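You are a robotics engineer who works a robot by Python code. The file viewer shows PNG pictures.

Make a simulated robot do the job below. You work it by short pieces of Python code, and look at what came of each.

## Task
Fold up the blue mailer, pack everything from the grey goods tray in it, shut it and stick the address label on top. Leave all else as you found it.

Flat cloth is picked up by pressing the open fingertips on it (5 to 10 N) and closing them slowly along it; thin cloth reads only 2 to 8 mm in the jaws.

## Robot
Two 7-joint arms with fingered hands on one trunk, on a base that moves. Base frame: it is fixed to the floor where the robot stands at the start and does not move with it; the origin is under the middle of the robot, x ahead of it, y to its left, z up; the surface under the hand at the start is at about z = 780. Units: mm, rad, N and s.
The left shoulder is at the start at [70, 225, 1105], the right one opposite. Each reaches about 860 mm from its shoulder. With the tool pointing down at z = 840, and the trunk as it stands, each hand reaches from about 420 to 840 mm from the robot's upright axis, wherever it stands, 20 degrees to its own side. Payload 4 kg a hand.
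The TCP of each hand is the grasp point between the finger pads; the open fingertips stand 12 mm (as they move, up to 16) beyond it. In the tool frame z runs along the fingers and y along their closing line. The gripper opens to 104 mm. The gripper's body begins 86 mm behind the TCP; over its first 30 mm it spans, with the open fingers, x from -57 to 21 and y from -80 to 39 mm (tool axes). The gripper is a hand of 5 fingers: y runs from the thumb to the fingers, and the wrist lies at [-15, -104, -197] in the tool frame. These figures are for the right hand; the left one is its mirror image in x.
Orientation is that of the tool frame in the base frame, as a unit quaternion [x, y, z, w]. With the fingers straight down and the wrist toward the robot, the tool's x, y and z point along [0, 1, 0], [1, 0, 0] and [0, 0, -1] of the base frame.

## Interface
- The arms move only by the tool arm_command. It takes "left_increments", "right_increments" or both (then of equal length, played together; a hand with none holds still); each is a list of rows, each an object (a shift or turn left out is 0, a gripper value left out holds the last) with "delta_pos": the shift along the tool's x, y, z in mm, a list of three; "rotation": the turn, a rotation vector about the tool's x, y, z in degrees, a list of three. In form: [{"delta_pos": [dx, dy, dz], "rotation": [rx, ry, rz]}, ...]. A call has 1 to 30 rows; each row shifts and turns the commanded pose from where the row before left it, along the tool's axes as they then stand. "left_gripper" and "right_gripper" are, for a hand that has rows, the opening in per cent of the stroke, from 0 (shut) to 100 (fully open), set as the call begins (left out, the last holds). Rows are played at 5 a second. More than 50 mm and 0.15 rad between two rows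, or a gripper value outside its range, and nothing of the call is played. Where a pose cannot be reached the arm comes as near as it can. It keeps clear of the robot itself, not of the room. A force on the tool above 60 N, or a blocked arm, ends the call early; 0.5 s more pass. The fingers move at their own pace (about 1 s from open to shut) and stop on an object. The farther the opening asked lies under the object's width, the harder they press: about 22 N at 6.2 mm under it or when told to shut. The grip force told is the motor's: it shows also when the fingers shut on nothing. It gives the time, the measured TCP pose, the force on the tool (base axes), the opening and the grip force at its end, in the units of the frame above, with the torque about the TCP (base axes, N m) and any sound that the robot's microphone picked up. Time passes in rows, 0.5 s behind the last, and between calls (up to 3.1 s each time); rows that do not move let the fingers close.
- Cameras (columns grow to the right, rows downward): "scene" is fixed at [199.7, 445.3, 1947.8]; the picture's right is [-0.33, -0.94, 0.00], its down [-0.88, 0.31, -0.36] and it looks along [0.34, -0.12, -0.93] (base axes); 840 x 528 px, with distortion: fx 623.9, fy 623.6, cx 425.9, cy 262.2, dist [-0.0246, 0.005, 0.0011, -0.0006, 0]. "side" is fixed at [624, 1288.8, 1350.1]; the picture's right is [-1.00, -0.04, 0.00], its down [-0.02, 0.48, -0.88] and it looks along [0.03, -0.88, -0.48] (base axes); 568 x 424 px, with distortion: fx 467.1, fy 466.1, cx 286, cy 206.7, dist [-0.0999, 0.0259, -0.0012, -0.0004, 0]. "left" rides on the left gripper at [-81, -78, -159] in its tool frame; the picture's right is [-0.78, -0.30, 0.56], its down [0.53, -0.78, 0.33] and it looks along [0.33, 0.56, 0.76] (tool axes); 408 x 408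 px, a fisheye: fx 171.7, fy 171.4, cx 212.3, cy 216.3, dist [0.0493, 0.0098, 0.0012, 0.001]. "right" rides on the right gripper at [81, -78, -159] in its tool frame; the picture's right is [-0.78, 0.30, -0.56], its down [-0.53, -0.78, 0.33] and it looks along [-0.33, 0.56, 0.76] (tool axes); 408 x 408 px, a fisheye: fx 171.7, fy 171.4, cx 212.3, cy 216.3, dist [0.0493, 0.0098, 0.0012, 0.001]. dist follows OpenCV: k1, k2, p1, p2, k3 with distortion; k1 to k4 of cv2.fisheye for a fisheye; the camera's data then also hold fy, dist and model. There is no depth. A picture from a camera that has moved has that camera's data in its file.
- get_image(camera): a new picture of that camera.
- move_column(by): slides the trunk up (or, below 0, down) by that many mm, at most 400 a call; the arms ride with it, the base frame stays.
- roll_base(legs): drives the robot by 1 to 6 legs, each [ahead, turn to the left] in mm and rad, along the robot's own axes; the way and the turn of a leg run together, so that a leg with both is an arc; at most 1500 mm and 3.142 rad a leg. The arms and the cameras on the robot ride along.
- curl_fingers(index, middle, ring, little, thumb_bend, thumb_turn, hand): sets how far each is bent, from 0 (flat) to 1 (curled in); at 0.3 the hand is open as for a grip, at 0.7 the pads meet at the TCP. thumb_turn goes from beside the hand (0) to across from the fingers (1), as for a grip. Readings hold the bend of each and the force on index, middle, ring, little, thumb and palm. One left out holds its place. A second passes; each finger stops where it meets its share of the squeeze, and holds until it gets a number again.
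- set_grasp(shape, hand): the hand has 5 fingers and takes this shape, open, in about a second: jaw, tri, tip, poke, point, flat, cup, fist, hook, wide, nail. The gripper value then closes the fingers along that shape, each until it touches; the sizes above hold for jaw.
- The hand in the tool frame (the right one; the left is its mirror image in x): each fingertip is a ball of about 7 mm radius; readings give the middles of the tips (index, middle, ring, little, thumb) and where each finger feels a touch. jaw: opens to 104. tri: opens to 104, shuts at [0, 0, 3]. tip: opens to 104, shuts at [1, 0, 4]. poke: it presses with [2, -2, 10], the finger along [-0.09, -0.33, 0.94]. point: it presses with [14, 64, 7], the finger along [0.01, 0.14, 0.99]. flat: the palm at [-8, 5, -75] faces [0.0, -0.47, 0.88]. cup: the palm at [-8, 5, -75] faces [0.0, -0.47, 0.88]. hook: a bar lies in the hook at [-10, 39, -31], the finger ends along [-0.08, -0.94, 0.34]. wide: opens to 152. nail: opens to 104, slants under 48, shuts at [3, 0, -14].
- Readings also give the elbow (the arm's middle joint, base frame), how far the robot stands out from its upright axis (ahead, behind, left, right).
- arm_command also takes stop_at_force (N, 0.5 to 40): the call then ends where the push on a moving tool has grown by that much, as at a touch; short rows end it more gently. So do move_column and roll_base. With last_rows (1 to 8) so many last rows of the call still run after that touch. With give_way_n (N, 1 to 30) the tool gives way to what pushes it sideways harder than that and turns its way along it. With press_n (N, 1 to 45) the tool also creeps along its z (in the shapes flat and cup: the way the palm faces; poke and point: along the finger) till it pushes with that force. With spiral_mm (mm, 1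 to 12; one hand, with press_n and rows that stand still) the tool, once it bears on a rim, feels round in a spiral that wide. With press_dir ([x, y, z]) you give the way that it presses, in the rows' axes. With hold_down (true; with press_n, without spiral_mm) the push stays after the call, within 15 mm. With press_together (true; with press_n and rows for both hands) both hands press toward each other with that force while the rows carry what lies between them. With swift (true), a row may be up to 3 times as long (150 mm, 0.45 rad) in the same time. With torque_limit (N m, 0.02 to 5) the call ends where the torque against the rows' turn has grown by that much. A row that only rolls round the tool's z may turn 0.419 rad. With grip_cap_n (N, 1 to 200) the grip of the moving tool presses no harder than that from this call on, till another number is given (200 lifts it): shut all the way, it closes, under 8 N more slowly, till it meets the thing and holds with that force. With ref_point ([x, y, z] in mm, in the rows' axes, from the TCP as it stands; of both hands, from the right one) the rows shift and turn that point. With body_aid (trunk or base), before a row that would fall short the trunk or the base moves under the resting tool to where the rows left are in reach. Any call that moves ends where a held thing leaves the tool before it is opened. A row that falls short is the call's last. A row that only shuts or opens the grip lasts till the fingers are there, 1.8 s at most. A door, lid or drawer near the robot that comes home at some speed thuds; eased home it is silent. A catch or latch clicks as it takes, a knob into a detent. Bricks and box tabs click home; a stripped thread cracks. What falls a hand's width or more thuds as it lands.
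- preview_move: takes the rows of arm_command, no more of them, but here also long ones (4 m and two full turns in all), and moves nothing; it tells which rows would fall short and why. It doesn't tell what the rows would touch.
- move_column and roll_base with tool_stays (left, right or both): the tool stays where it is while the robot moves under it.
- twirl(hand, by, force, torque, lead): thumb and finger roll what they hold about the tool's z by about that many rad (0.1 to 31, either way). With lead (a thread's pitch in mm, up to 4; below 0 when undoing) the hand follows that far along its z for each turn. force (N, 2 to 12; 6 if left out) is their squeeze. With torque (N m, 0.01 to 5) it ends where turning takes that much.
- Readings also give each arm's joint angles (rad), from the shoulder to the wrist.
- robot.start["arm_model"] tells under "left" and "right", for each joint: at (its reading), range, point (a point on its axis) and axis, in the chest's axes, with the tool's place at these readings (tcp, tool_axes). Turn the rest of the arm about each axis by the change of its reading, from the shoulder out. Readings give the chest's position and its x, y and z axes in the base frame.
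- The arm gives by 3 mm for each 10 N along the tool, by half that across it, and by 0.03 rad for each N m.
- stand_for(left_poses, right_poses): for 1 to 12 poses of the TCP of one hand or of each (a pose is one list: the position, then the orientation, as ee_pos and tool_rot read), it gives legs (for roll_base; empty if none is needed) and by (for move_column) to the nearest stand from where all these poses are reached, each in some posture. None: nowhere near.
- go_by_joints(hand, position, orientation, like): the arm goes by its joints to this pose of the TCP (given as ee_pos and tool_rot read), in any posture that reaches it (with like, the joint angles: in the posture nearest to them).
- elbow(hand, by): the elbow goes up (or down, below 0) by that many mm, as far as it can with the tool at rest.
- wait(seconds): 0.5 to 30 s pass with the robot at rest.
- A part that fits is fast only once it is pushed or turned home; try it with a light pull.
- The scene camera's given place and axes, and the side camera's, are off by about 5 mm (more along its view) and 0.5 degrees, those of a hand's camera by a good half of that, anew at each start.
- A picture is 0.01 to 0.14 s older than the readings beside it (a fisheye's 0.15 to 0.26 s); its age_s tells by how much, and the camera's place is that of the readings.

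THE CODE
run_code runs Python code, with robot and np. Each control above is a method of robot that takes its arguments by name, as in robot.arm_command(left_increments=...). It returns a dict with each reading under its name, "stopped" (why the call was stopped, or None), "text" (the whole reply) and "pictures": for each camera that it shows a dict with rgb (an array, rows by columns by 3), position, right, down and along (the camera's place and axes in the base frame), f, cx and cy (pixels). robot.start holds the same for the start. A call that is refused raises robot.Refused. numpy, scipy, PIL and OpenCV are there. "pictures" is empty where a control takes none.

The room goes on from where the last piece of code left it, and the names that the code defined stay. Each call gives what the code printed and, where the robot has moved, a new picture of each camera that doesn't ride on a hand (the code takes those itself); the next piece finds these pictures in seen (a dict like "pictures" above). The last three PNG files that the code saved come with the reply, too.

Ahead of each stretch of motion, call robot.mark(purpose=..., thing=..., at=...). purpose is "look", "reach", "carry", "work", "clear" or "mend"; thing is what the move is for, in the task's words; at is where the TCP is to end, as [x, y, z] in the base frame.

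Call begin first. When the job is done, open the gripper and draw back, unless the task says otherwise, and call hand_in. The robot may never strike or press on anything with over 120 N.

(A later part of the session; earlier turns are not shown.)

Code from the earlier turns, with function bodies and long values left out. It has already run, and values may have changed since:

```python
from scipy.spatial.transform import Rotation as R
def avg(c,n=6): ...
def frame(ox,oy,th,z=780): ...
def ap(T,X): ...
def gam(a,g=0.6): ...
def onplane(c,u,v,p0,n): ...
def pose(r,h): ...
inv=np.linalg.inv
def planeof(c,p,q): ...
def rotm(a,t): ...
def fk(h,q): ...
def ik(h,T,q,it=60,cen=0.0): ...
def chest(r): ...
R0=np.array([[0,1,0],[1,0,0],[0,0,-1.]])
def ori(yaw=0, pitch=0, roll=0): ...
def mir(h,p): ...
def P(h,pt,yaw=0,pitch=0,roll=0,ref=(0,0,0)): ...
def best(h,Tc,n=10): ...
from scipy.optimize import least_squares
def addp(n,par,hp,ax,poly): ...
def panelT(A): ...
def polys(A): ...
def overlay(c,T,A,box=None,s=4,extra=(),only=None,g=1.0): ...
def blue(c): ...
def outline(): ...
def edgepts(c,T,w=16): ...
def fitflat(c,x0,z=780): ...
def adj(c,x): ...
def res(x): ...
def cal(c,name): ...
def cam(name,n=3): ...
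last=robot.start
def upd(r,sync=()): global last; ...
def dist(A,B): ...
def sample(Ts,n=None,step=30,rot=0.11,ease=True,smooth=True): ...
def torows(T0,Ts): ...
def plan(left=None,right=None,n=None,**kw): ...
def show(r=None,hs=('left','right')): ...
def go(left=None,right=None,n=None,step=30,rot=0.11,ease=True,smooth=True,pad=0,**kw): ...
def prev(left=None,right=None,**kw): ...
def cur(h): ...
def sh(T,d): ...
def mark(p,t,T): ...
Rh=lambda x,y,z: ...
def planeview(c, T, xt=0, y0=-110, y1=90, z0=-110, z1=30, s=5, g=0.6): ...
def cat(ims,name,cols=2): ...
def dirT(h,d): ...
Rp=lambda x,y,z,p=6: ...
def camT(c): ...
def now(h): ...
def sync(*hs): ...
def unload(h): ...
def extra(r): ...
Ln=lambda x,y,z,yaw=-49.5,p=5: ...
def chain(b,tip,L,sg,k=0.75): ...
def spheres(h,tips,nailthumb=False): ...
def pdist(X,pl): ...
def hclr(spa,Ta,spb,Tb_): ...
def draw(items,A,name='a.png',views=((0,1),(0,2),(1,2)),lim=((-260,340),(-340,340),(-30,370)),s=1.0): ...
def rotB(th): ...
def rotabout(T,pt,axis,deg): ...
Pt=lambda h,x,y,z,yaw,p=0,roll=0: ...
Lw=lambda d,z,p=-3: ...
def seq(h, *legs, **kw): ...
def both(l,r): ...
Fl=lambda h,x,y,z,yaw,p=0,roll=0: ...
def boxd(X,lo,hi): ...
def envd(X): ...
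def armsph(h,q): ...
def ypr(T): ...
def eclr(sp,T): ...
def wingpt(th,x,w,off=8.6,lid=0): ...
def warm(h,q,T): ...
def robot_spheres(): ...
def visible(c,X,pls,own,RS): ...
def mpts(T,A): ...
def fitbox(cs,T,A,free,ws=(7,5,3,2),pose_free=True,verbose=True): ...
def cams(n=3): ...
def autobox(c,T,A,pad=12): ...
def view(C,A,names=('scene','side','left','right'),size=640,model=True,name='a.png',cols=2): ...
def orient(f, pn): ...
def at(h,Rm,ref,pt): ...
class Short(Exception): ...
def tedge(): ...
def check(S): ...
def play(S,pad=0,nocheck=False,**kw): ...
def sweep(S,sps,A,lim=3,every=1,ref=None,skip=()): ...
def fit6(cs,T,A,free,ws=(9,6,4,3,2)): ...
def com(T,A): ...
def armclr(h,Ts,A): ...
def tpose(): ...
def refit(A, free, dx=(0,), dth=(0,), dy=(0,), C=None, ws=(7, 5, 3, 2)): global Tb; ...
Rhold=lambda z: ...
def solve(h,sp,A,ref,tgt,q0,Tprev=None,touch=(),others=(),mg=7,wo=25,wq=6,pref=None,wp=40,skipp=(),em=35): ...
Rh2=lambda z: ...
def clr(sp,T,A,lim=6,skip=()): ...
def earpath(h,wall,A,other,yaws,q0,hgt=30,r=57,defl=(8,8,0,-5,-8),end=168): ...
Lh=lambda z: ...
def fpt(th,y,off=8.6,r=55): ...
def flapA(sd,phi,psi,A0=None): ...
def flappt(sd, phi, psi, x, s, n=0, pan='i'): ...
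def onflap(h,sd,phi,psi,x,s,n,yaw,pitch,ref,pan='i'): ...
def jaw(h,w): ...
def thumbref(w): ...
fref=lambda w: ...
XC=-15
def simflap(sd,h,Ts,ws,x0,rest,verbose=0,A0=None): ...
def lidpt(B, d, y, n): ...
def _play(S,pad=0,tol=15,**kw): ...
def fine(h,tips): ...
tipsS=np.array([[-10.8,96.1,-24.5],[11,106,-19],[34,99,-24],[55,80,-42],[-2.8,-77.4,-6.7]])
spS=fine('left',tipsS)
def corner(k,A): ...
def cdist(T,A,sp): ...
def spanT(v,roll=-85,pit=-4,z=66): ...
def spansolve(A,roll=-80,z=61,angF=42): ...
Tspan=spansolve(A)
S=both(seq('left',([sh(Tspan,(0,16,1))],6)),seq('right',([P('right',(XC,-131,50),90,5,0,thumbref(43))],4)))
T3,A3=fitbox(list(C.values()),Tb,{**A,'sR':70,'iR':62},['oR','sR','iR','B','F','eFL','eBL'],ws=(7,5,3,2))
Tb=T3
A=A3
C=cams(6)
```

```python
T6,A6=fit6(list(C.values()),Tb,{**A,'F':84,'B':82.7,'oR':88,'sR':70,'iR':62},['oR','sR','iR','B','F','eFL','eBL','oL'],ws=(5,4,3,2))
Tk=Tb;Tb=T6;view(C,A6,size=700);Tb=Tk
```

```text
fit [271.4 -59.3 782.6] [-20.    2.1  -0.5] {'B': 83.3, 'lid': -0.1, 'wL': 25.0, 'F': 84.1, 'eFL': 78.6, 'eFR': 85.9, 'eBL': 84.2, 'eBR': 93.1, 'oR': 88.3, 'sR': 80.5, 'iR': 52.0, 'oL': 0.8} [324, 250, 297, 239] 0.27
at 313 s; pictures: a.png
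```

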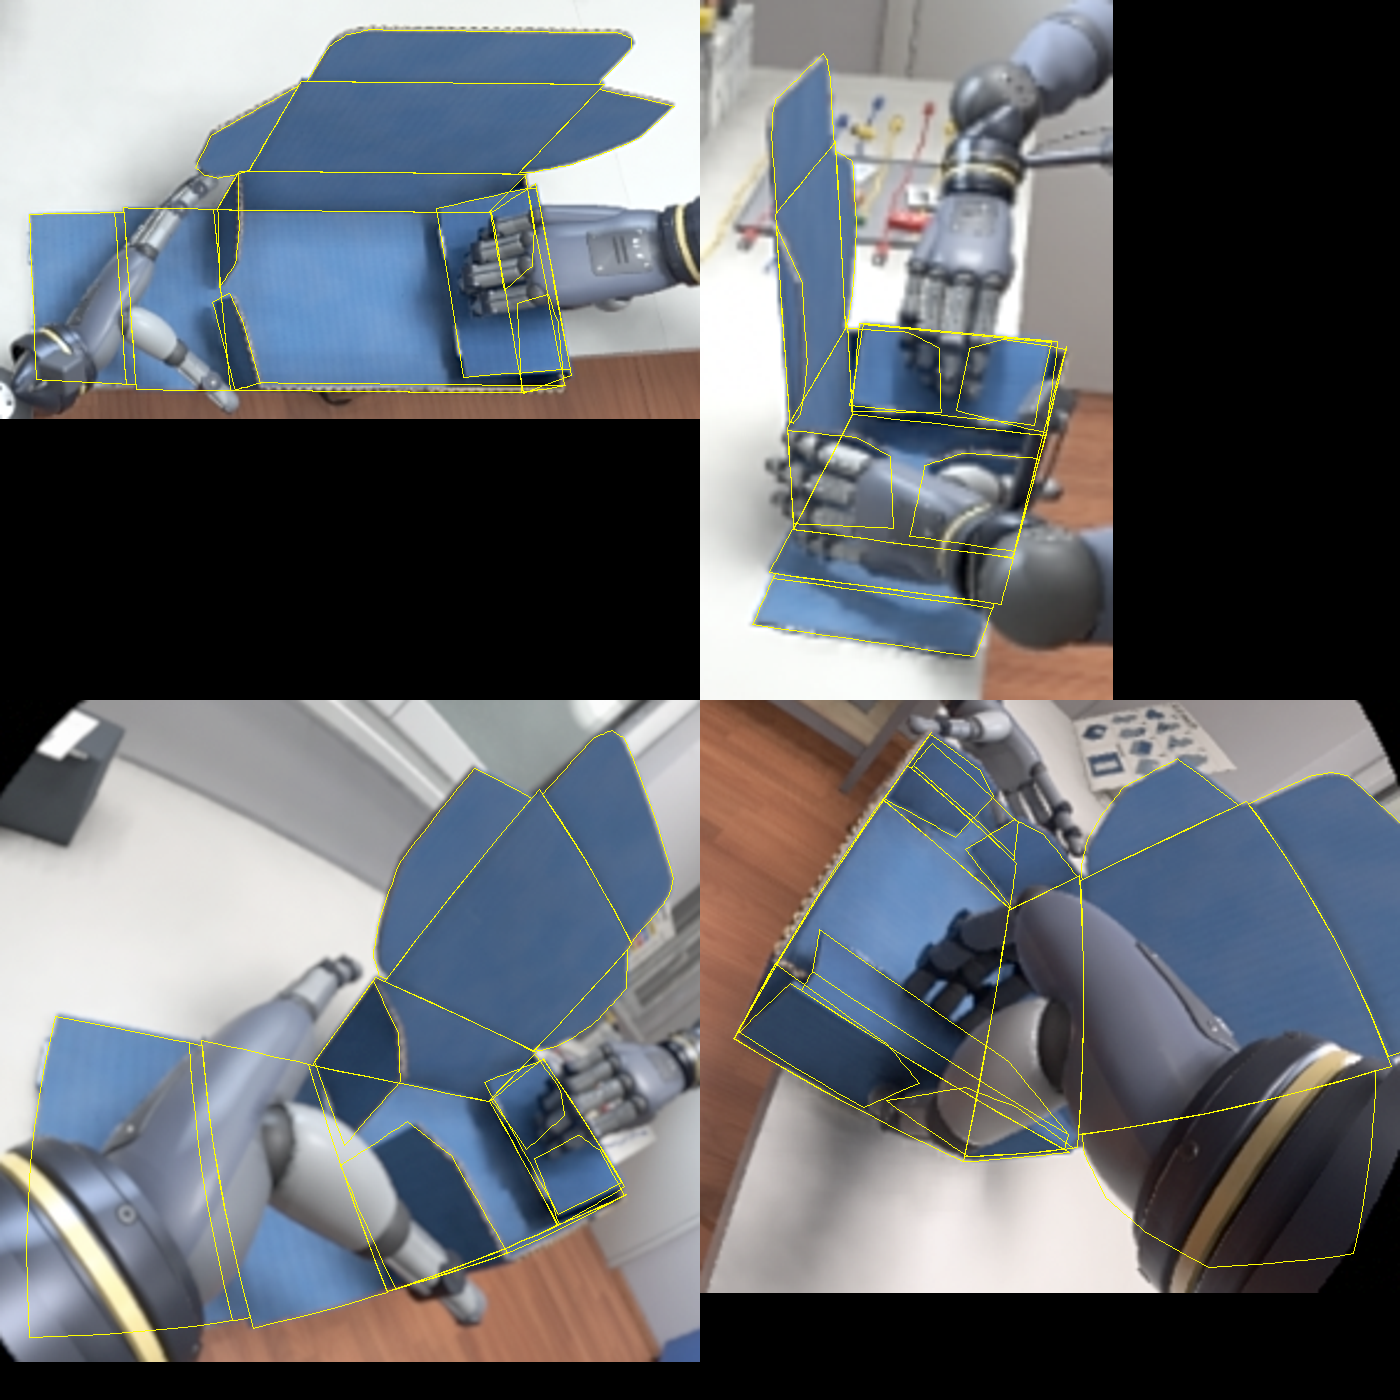

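```python
Tb=frame(271.3,-59.3,-20.0);A={**A6,'oL':0}
Tspan=spansolve(A,angF=38)
print(cur('left')[:3,3],ap(cur('right'),thumbref(43)))
S=both(seq('left',([sh(Tspan,(0,-1,0))],5)),seq('right',([sh(cur('right'),(0,0,-3.5))],2)))
r=play(S,pad=1);show()
C=cams()
T6,A6=fit6(list(C.values()),Tb,A,['oR','sR','iR','B','F','eFL','eBL','oL'],ws=(5,4,3,2))
Tk=Tb;Tb=T6;view(C,A6,size=700);Tb=Tk
```

```text
[-15.3 110.2  -4. ] [(0.0, 'th3', 38, 65), (0.0, 'idx3', 62, 75)] {'th3/F': 0.3, 'idx3/B': 0.3, 'mid3/B': 1.1, 'th3/eFL': 0.3, 'idx3/eBL': -1.2, 'mid3/eBL': 1.1, 'idx3/wL': 0.1} (7, 'lit3')
[-15.99470683 126.96356271  62.        ] [ -13.50228347 -131.40849963   50.        ]
  | left_touch: [[-12.1, 95.3, -17.4], -, -, -, -]
  | right_touch: [-, -, [-27.2, 20.1, 3.6], -, [0.1, -22.8, 2.8]]
left t 314.6 tcp [-15.5 110.   61.8] F [0.3 1.3 0.3] w 158.9 ff [1.3, 0.1, 0.0, 0.0, 0.0, 0.1] err [1.162 0.008]
   idx [ 81.6 123.2  77.7] mid [ 91.9 124.6  54.4] thumb [-92.2 121.6  66.1] q [ 0.24  0.22  0.1   1.26  1.63 -1.23 -0.11]
right t 314.6 tcp [  -9.7 -101.7   53.7] F [ 0.2 -0.5  0.5] w 42.6 ff [0.1, 0.2, 0.6, 0.0, 1.2, 0.1] err [3.811 0.006]
   idx [-15.5 -73.2  52.7] mid [  1.3 -73.5  51.3] thumb [  -9.7 -130.8   48.5] q [ 1.32  0.63 -1.77  1.47 -1.1   0.68  2.14]
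fit [272.8 -59.7 779.5] [-20.2   0.4  -0.2] {'B': 83.6, 'lid': -0.1, 'wL': 25.0, 'F': 83.2, 'eFL': 78.4, 'eFR': 85.9, 'eBL': 95.8, 'eBR': 93.1, 'oR': 87.3, 'sR': 85.9, 'iR': 48.4, 'oL': 0.8} [319, 253, 298, 237] 0.29
at 315 s; pictures: scene, side, a.png
```

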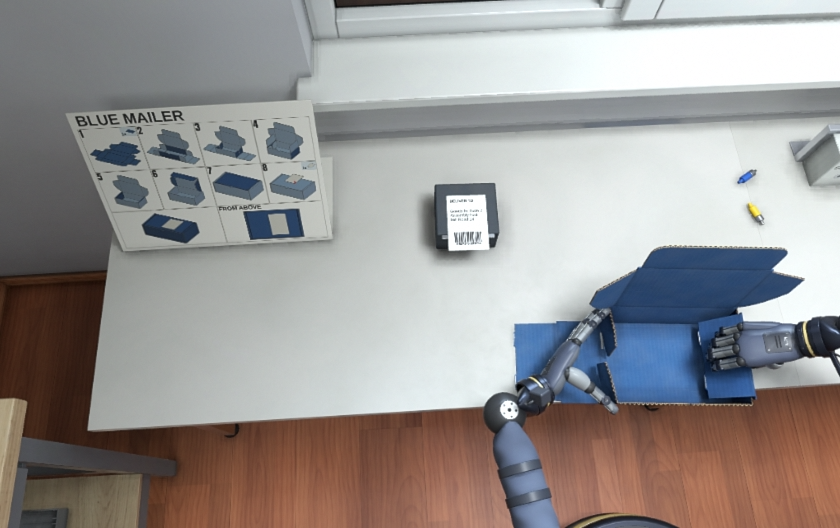

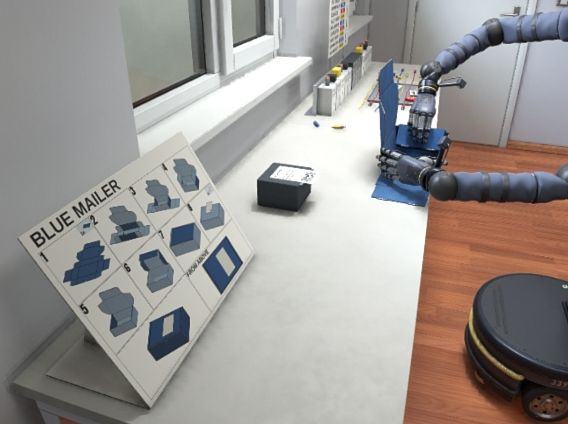

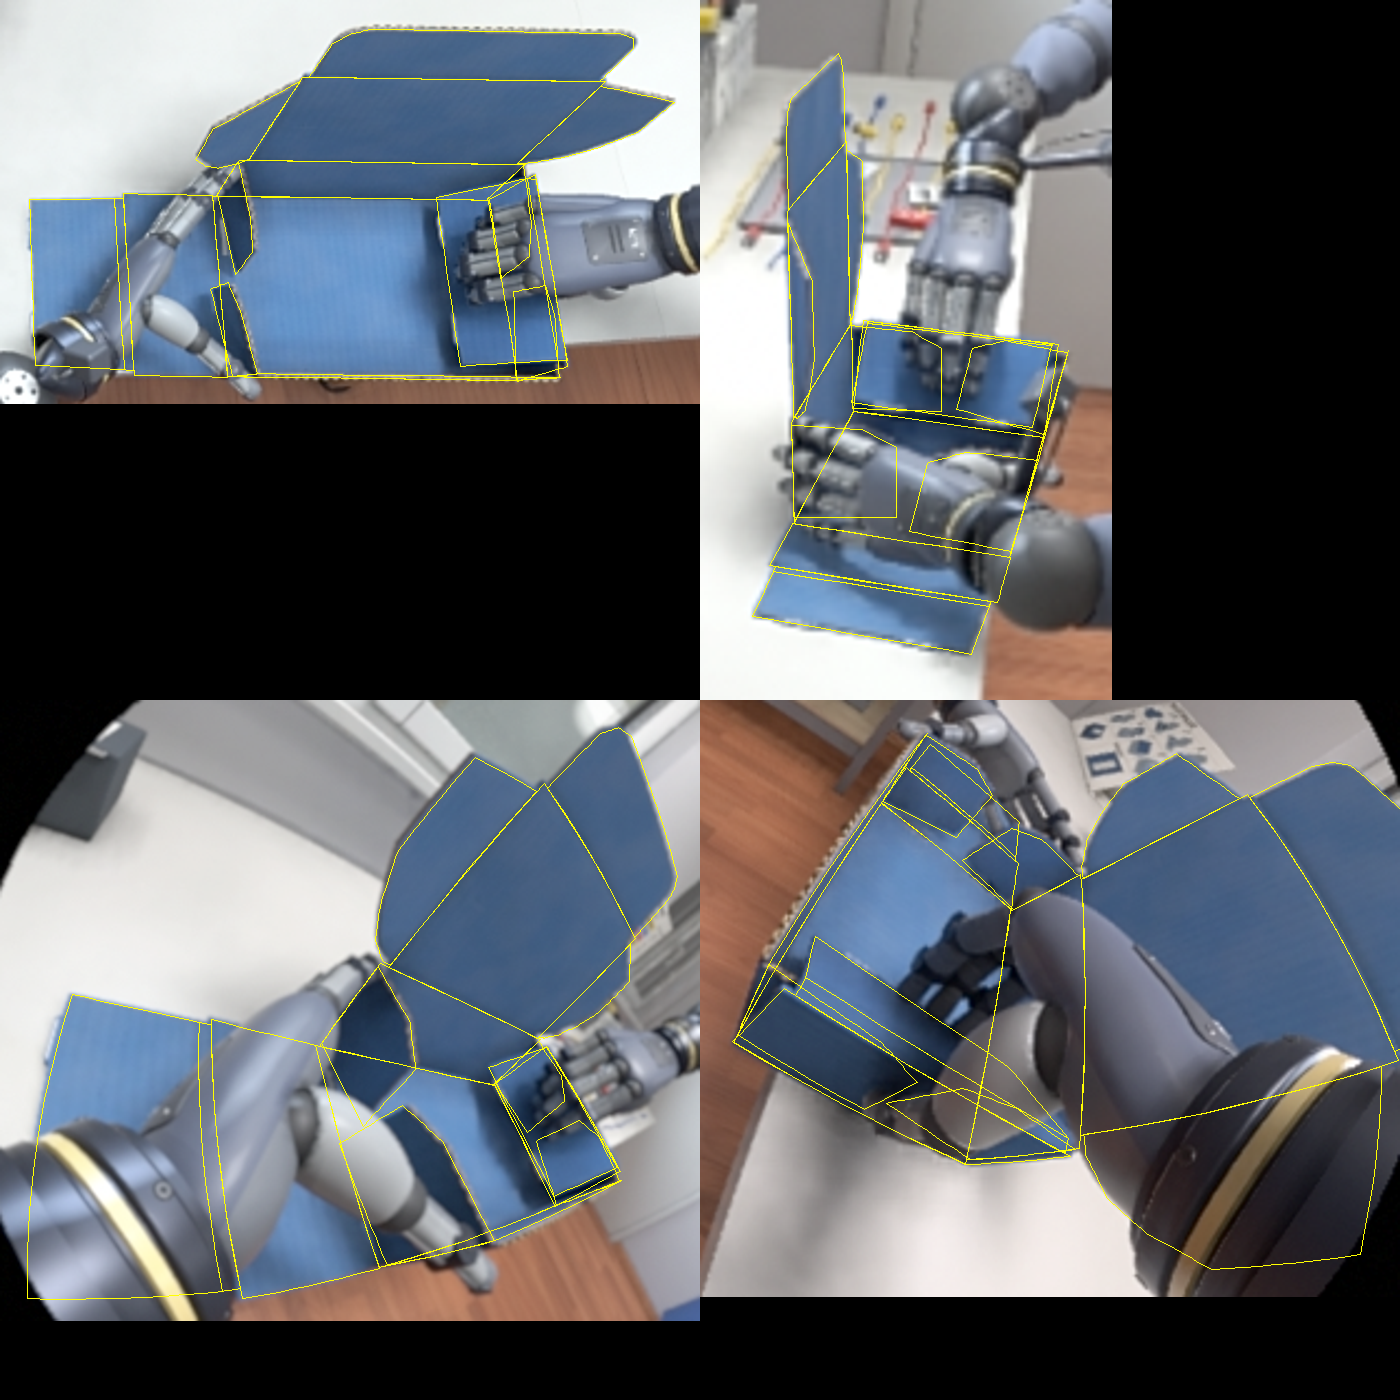

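```python
mark('work','front and back walls of the mailer',Tspan)
r=upd(robot.curl_fingers(hand='left',middle=0.05,thumb_bend=0.12));extra(r);show();print(last['left_fingertips'],last['left_bend'])
C=cams()
T6,A6=fit6(list(C.values()),T6,{**A6,'B':87,'F':87},['oR','sR','iR','B','F','eFL','eBL','oL'],ws=(7,5,4,3,2))
Tk=Tb;Tb=T6;view(C,A6,size=700);Tb=Tk
```

```text
| left_mean force: [1.4, 1.71, 0.7]
  | left_touch: [-, [10.1, 94.8, -9.0], -, -, -]
  | right_mean force: [-1.14, -1.14, 0.75]
  | right_touch: [-, -, [-27.5, 19.1, 4.3], -, [0.1, -25.1, 4.1]]
left t 316.1 tcp [-15.6 108.4  60.9] F [0.1 0.7 0.2] w 158.4 ff [0.0, 0.5, 0.0, 0.1, 0.2, 0.1] err [0.875 0.006]
   idx [ 82.7 124.8  77.1] mid [ 84.8 115.4  51.7] thumb [-89.9 118.2  63.4] q [ 0.24  0.22  0.1   1.26  1.62 -1.23 -0.11]
right t 316.1 tcp [  -9.9 -102.3   53.9] F [-0.2 -0.1  0.3] w 43.6 ff [0.0, 0.1, 0.6, 0.0, 1.9, 0.0] err [3.728 0.006]
   idx [-15.7 -73.7  52.9] mid [  1.1 -74.   51.5] thumb [ -10.4 -133.1   49.2] q [ 1.32  0.63 -1.77  1.47 -1.1   0.68  2.14]
[[-11.9, 96.9, -25.9], [11.4, 99.7, -12.3], [33.4, 98.0, -24.5], [54.4, 75.7, -35.7], [-1.5, -74.8, -4.8]] [0.0, 0.05, 0.0, 0.0, 0.15, 1.0]
fit [271.9 -62.5 779.4] [-20.    0.3  -0.2] {'B': 87.2, 'lid': -0.1, 'wL': 25.0, 'F': 86.4, 'eFL': 78.7, 'eFR': 85.9, 'eBL': 86.5, 'eBR': 93.1, 'oR': 88.9, 'sR': 86.2, 'iR': 45.8, 'oL': 0.9} [225, 251, 302, 242] 0.31
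at 317 s; pictures: scene, side, a.png
```

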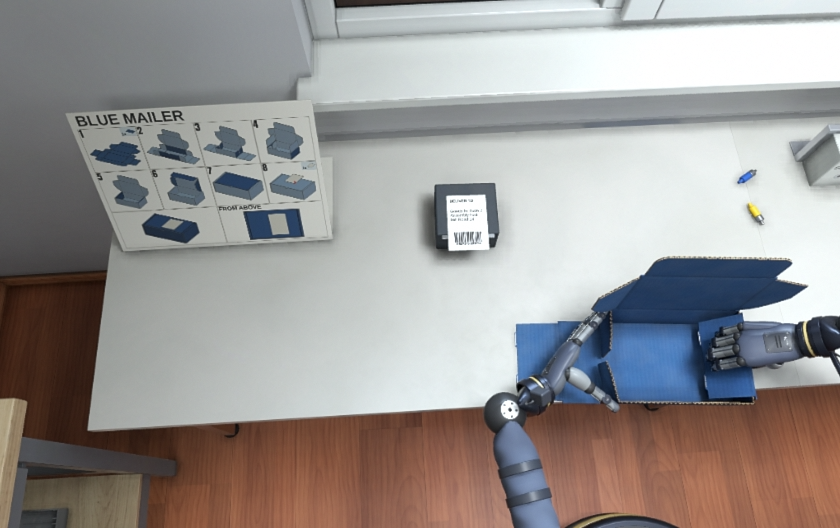

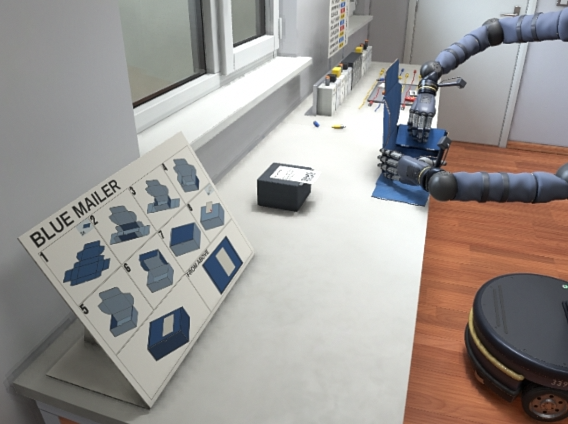

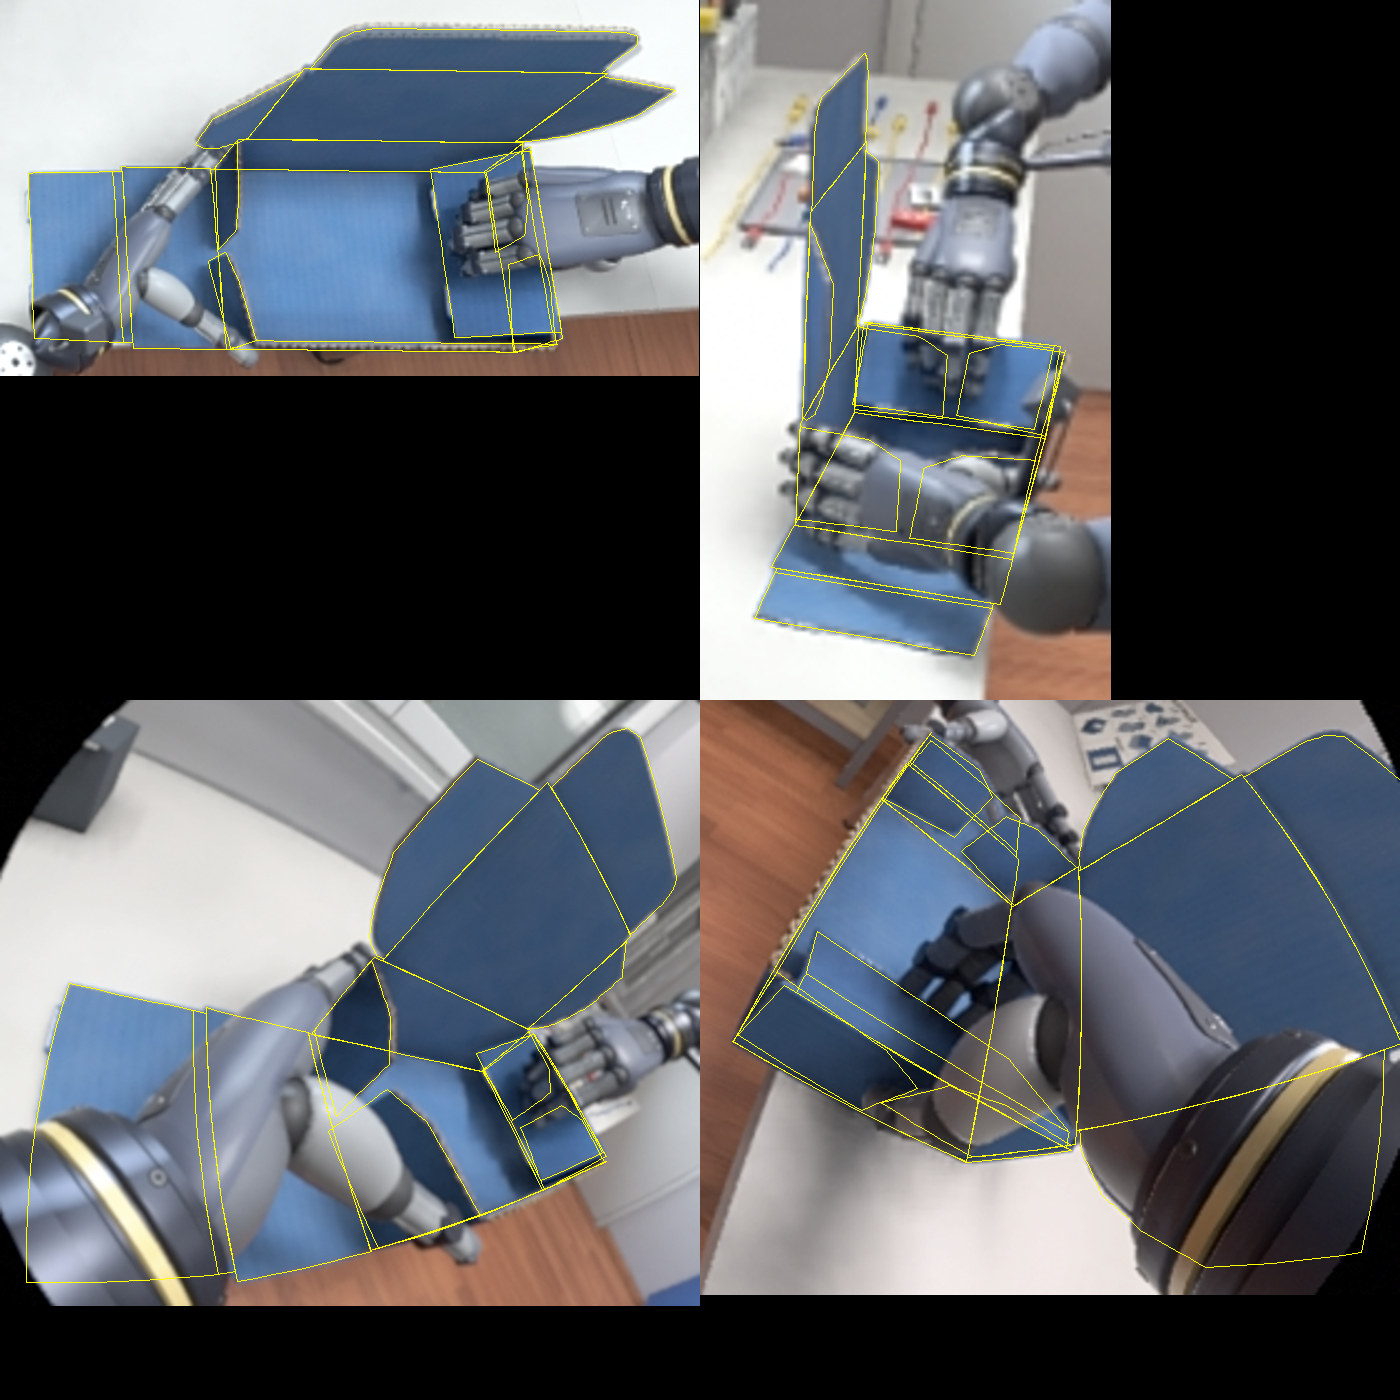

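```python
r=upd(robot.curl_fingers(hand='left',middle=0.062,thumb_bend=0.18));extra(r);show();print(last['left_fingertips'],last['left_bend'])
C=cams()
T6,A6=fit6(list(C.values()),T6,{**A6,'B':88.5,'F':88.5},['oR','sR','iR','B','F','eFL','eBL','oL'],ws=(5,4,3,2))
Tk=Tb;Tb=T6;view(C,A6,size=700);Tb=Tk
```

```text
| left_mean force: [1.88, 2.71, 0.36]
  | left_touch: [-, [10.7, 93.0, -5.6], -, -, [-1.7, -60.4, 2.0]]
  | right_mean force: [-1.39, -1.9, 1.33]
  | right_touch: [-, -, [-27.6, 20.4, 5.0], -, [0.0, -26.2, 4.3]]
left t 317.5 tcp [-15.4 111.1  62.3] F [0.9 3.9 1.1] w 150.0 ff [0.0, 3.6, 0.1, 0.0, 1.7, 0.0] err [2.31  0.009]
   idx [ 82.9 128.   78. ] mid [ 80.4 117.   52.8] thumb [-79.9 116.3  63.7] q [ 0.24  0.22  0.1   1.26  1.62 -1.23 -0.1 ]
right t 317.5 tcp [ -10.  -102.2   53.8] F [-0.1 -2.1  1.2] w 43.9 ff [0.1, 0.0, 0.6, 0.0, 3.1, 0.0] err [3.64  0.007]
   idx [-15.8 -73.6  52.7] mid [  1.  -73.9  51.3] thumb [  -9.6 -133.8   48.7] q [ 1.32  0.63 -1.77  1.47 -1.1   0.68  2.14]
[[-11.9, 96.9, -25.9], [11.0, 95.3, -10.4], [33.4, 98.0, -24.5], [54.4, 75.7, -35.7], [-0.8, -64.7, -1.1]] [0.0, 0.07, 0.0, 0.0, 0.24, 1.0]
fit [270.4 -63.7 779.6] [-19.8   0.5  -0. ] {'B': 92.6, 'lid': -0.1, 'wL': 25.0, 'F': 90.3, 'eFL': 77.8, 'eFR': 85.9, 'eBL': 86.0, 'eBR': 93.1, 'oR': 89.4, 'sR': 87.4, 'iR': 44.4, 'oL': 0.8} [267, 230, 248, 186] 0.3
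at 318 s; pictures: scene, side, a.png
```

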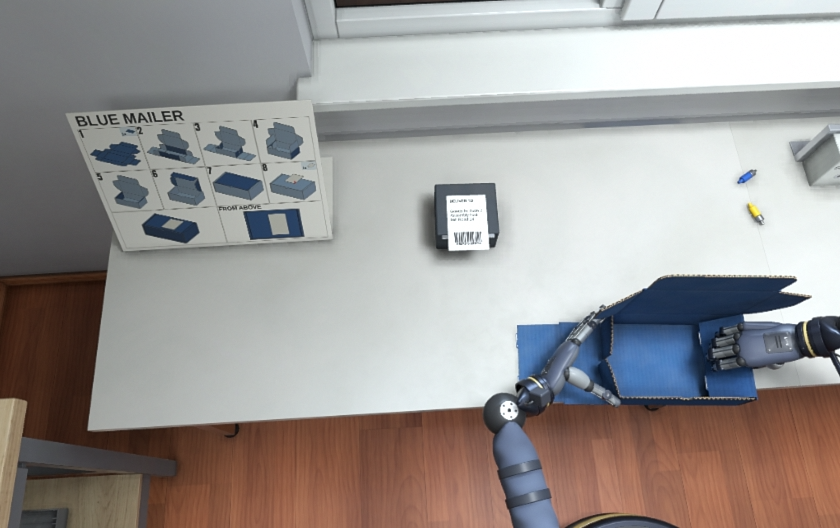

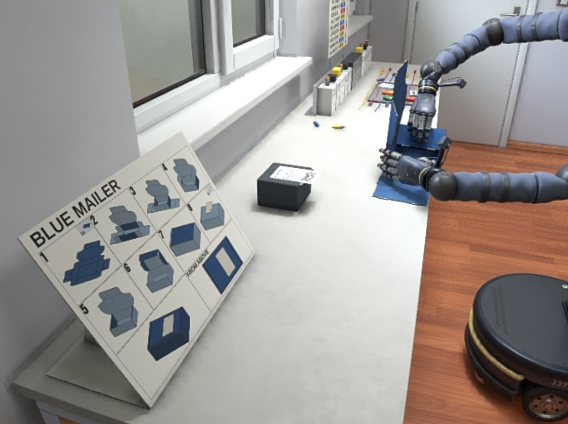

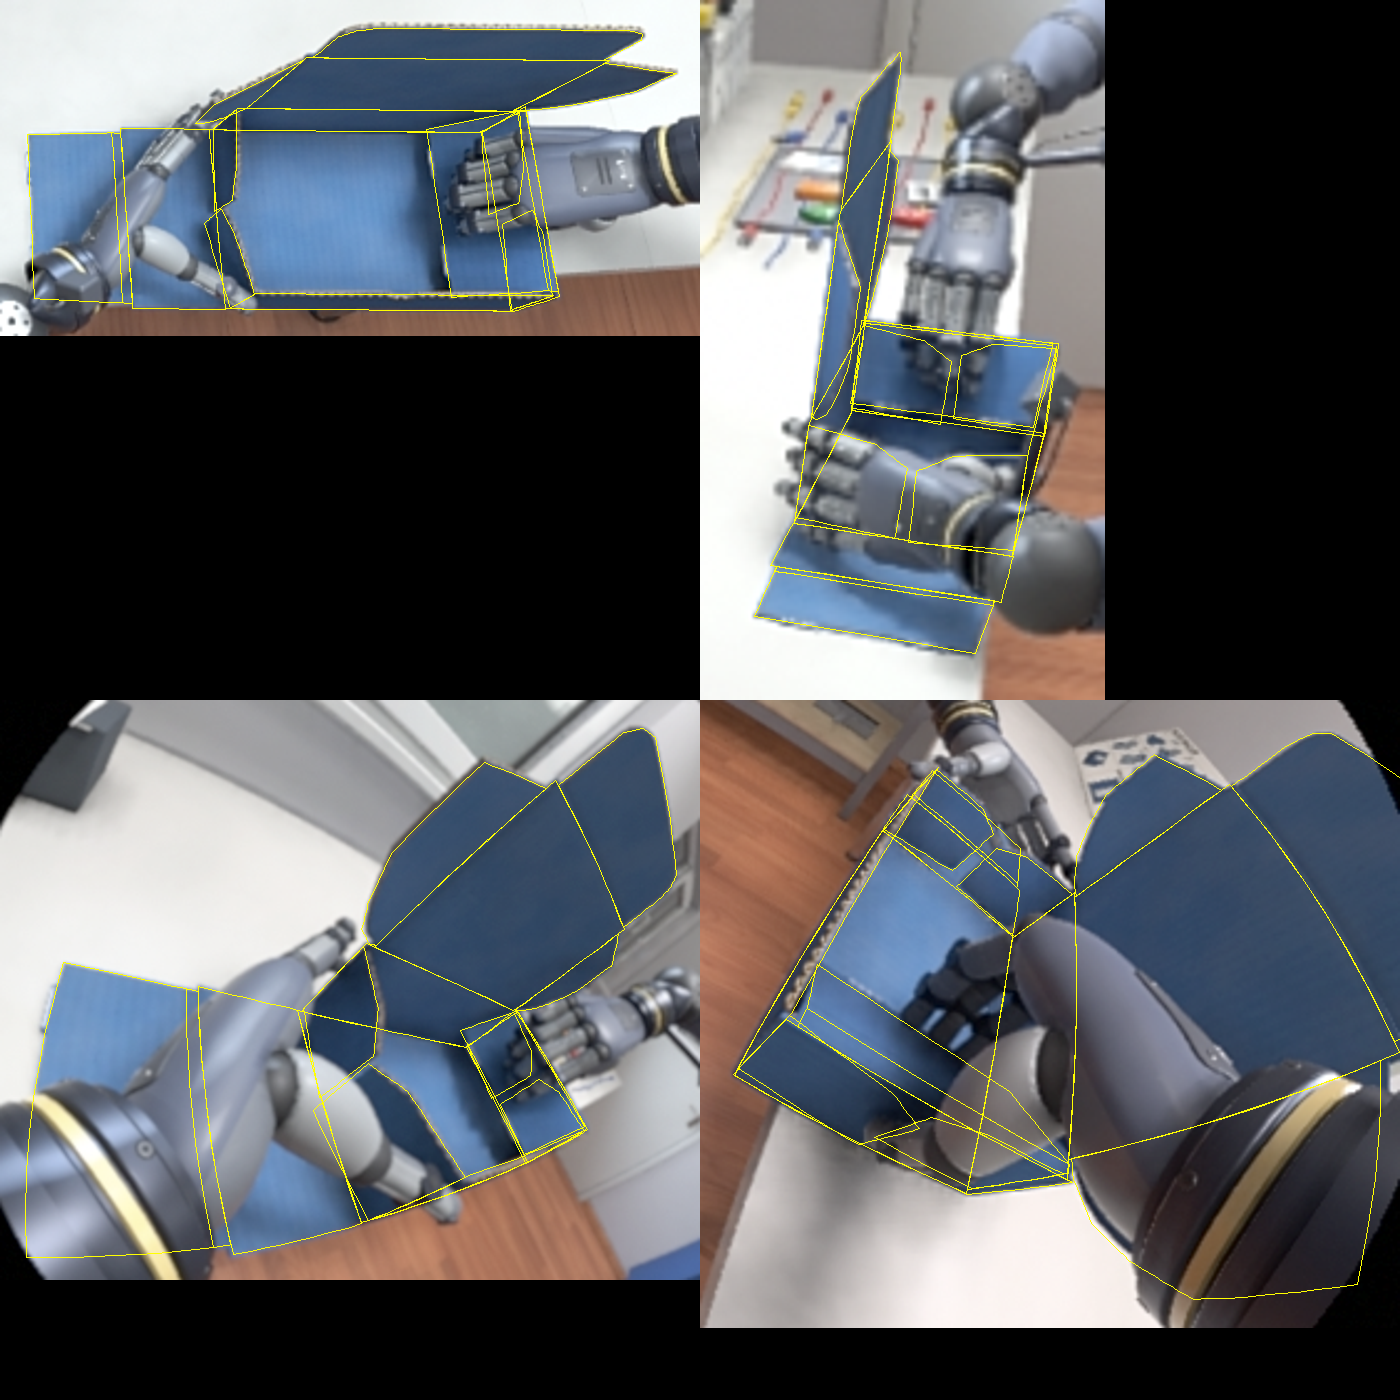

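```python
Tb=frame(270.4,-63.7,-19.8);A={**A6,'oL':0}
print(ap(cur('right'),thumbref(43)),ap(inv(Tb)@pose(last,'right'),thumbref(43)))
XC=-13
mark('work','right inner wall of the mailer',(XC,-115,35))
r=go(right=[P('right',(XC,-129.5,41),90,-8,0,thumbref(32))],n=5,right_gripper=32/1.04,grip_cap_n=20,tol=25);show();print(last['right_fingertips'])
C=cams()
T6,A6=fit6(list(C.values()),Tb,{**A,'sR':85,'iR':68},['oR','sR','iR','B','F'],ws=(7,5,4,3,2))
Tk=Tb;Tb=T6;view(C,A6,size=700);Tb=Tk
```

```text
[ -14.60455664 -126.91582777   46.5       ] [ -11.41464597 -127.51439157   48.0770312 ]
  | left_touch: [-, [6.8, 87.8, -13.1], -, -, [10.4, -65.5, -1.2]]
  | right_touch: [[6.1, 11.9, 6.0], -, -, -, [-0.5, -11.7, 1.8]]
STOPPED: stopped in row 5 (left hand): the held thing left the tool; the commanded pose is now the measured one
left t 319.0 tcp [-15.6 116.   61.8] F [ 0.9  1.6 -0.2] w 158.9 ff [0.0, 2.6, 0.0, 0.1, 2.0, 0.0] err [2.395 0.011]
   idx [ 85.9 135.7  78.3] mid [ 80.6 120.7  56.3] thumb [-85.1 126.3  52.7] q [ 0.23  0.22  0.1   1.26  1.62 -1.22 -0.1 ]
right t 319.0 tcp [ -13.4 -103.3   44.8] F [ 0.2 -1.3  2.2] w 24.6 ff [1.3, 0.2, 0.0, 0.1, 2.3, 0.1] err [0. 0.]
   idx [-18.7 -85.9  38.5] mid [ -2.6 -84.9  38.7] thumb [ -12.9 -121.1   44.8] q [ 1.43  0.55 -1.91  1.46 -1.23  0.73  2.35]
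Traceback (most recent call last):
  File "code116", line 5, in <module>
    r=go(right=[P('right',(XC,-129.5,41),90,-8,0,thumbref(32))],n=5,right_gripper=32/1.04,grip_cap_n=20,tol=25);show();print(last['right_fingertips'])
  File "code10", line 90, in go
    return play(plan(left,right,n,step=step,rot=rot,ease=ease,smooth=smooth),pad,**kw)
  File "code44", line 11, in play
    return _play(S,pad,**kw)
  File "code98", line 13, in _play
    if reach or off or(r['stopped'] and 'stop_at_force' not in kw):show(r);raise Short(r['stopped'] or 'fell short')
                                                                           ^^^^^^^^^^^^^^^^^^^^^^^^^^^^^^^^^^^^^^^^^
Short: stopped in row 5 (left hand): the held thing left the tool; the commanded pose is now the measured one
at 319 s; pictures: scene, side
```

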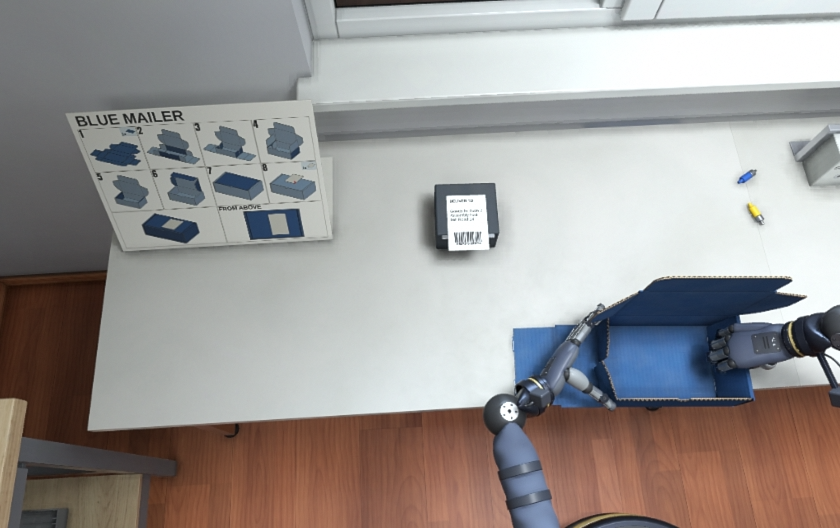

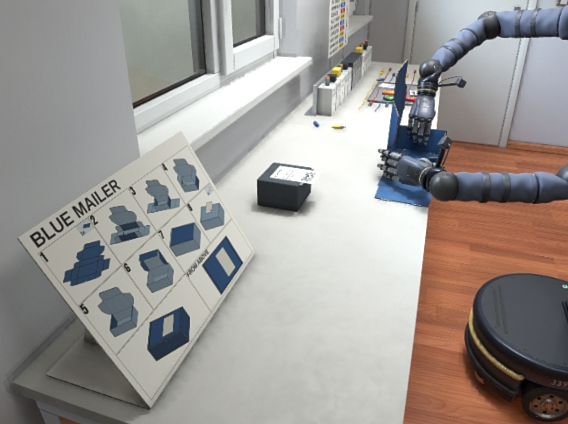

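```python
print(last['left_fingertips'],last['left_bend'],last['right_fingertips'])
sync('left')
C=cams()
T6,A6=fit6(list(C.values()),Tb@frame(0,8,0,0),{**A,'sR':85,'iR':75},['oR','sR','iR','B','F','eFL','eBL'],ws=(7,5,4,3,2))
Tk=Tb;Tb=T6;view(C,A6,size=700);Tb=Tk
```

```text
[[-11.9, 99.9, -28.9], [7.0, 95.7, -9.9], [33.4, 98.0, -24.5], [53.3, 75.8, -35.8], [10.2, -70.0, -4.0]] [0.0, 0.08, 0.0, 0.0, 0.21, 1.0] [[5.2, 18.0, 4.5], [-10.9, 19.0, 4.0], [-27.5, 18.7, 0.1], [-42.7, 17.3, -12.0], [-0.5, -17.7, 1.9]]
fit [270.9 -55.5 779.8] [-18.9   0.5   0.5] {'B': 92.5, 'lid': -0.1, 'wL': 25.0, 'F': 92.1, 'eFL': 77.8, 'eFR': 85.9, 'eBL': 85.7, 'eBR': 93.1, 'oR': 88.9, 'sR': 79.4, 'iR': 82.1, 'oL': 0.0} [286, 204, 214, 205] 0.28
at 319 s; pictures: a.png
```

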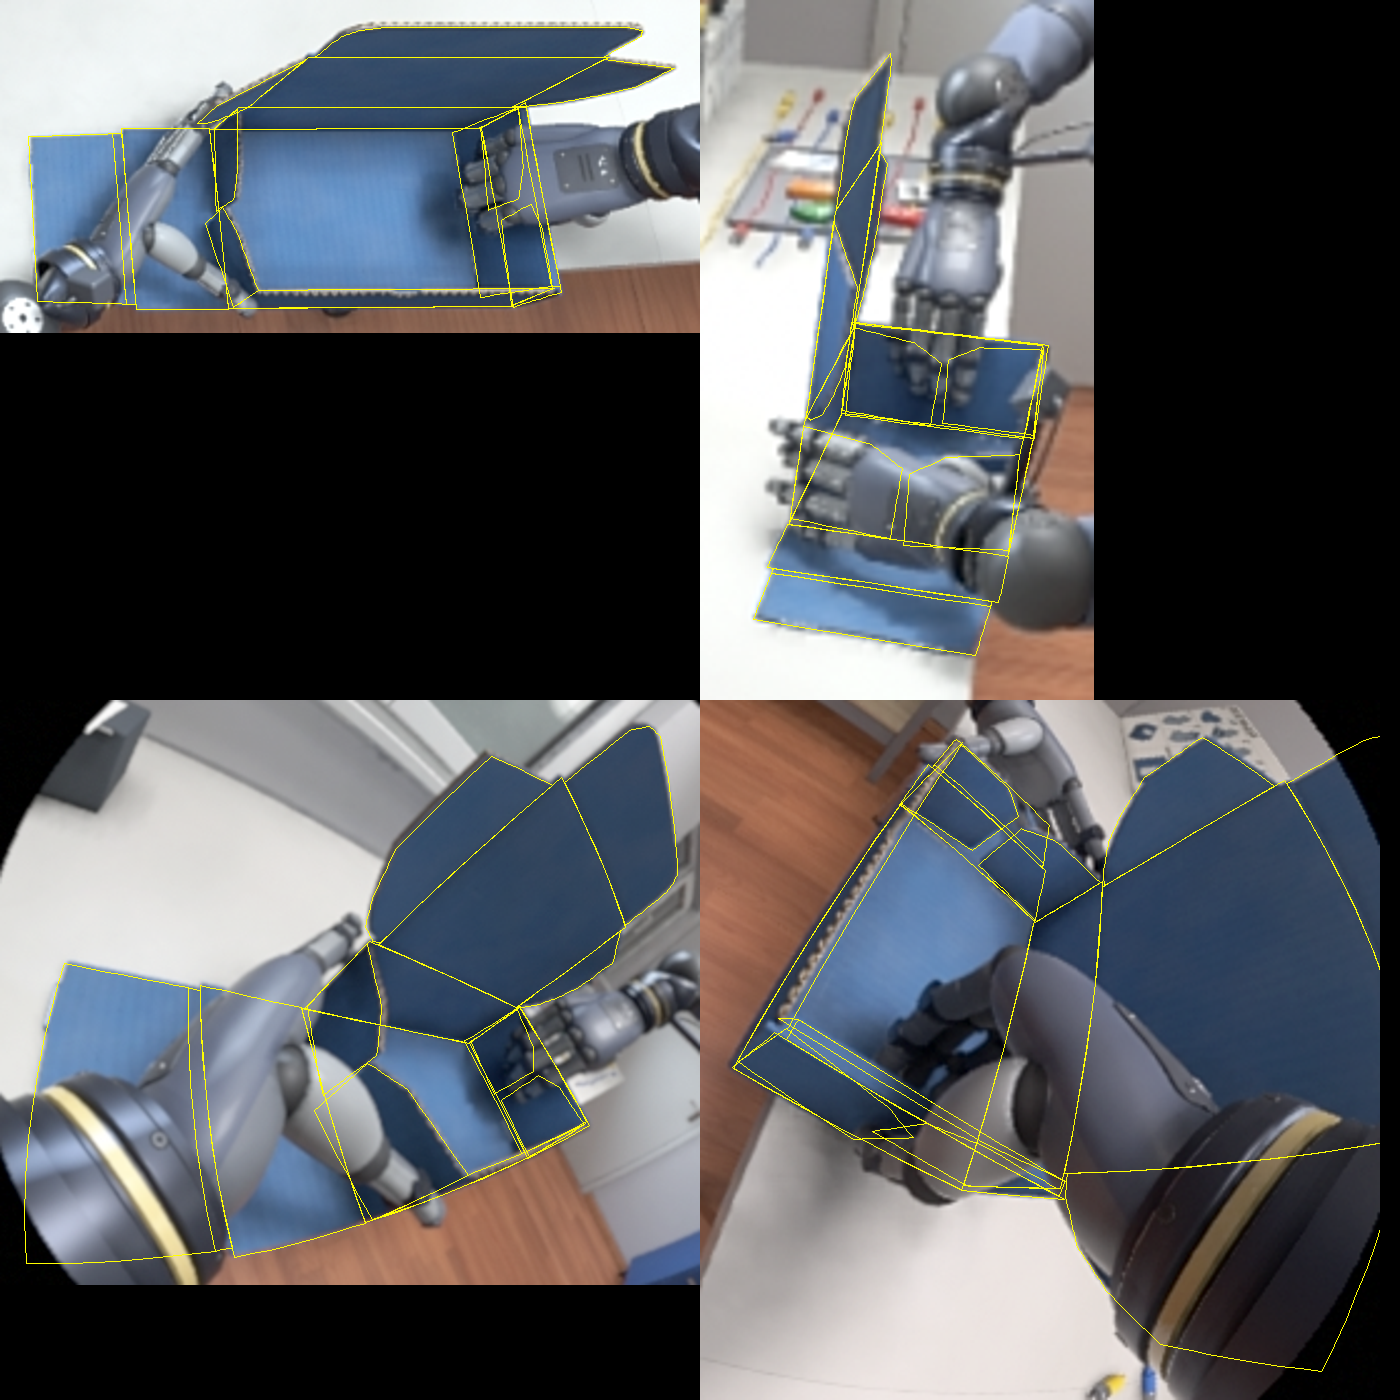

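```python
Tb=frame(270.6,-55.5,-18.9);A={**A6,'oL':0}
print(cur('right')[:3,3],ypr(cur('right')))
r=go(right=[P('right',(-13,-118,33),90,-3,0,(0,0,3.5))],n=4,pad=3,right_gripper=0,grip_cap_n=20,tol=25);show();print(last['right_fingertips'])
C=cams()
T6,A6=fit6(list(C.values()),Tb,{**A,'sR':88,'iR':88},['oR','sR','iR','B','F'],ws=(7,5,4,3,2))
Tk=Tb;Tb=T6;view(C,A6,size=700);Tb=Tk
```

```text
[ -12.53961266 -110.9432653    44.8       ] [89. -6.  1.]
  | left_mean force: [1.88, 3.0, 0.49]
  | left_touch: [-, [8.9, 88.3, -14.3], -, -, [30.0, -59.5, -2.1]]
  | right_mean force: [-0.72, -1.47, 11.12]
  | right_touch: [[5.6, 5.6, 2.5], [-10.9, 5.8, 2.1], [-27.5, 6.3, -0.3], -, [0.6, -3.3, -0.1]]
left t 320.6 tcp [-11.2 111.4  62.6] F [ 0.5  3.8 -0.1] w 148.9 ff [0.0, 2.7, 0.1, 0.0, 1.2, 0.0] err [2.785 0.004]
   idx [ 86.3 126.2  78.2] mid [ 85.5 115.6  56.7] thumb [-70.8 129.7  32.5] q [ 0.23  0.22  0.1   1.26  1.62 -1.22 -0.1 ]
right t 320.6 tcp [ -11.5 -117.8   42.8] F [ 0.3 -1.4 10.9] w 13.5 ff [10.1, 3.3, 0.4, 0.1, 15.0, 0.1] err [6.487e+00 6.000e-03]
   idx [ -17.3 -107.9   39.4] mid [  -0.  -107.    39.9] thumb [ -11.1 -125.6   41.3] q [ 1.39  0.59 -1.87  1.46 -1.2   0.71  2.26]
[[5.8, 10.0, 2.9], [-11.5, 10.8, 2.4], [-26.9, 11.8, 0.8], [-41.9, 11.2, -12.2], [-0.3, -7.8, 1.9]]
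fit [271.9 -52.2 779.5] [-18.9   0.9   0.2] {'B': 93.0, 'lid': -0.1, 'wL': 25.0, 'F': 92.0, 'eFL': 77.8, 'eFR': 85.9, 'eBL': 85.7, 'eBR': 93.1, 'oR': 89.1, 'sR': 92.8, 'iR': 88.6, 'oL': 0.0} [297, 223, 264, 203] 0.35
at 321 s; pictures: scene, side, a.png
```

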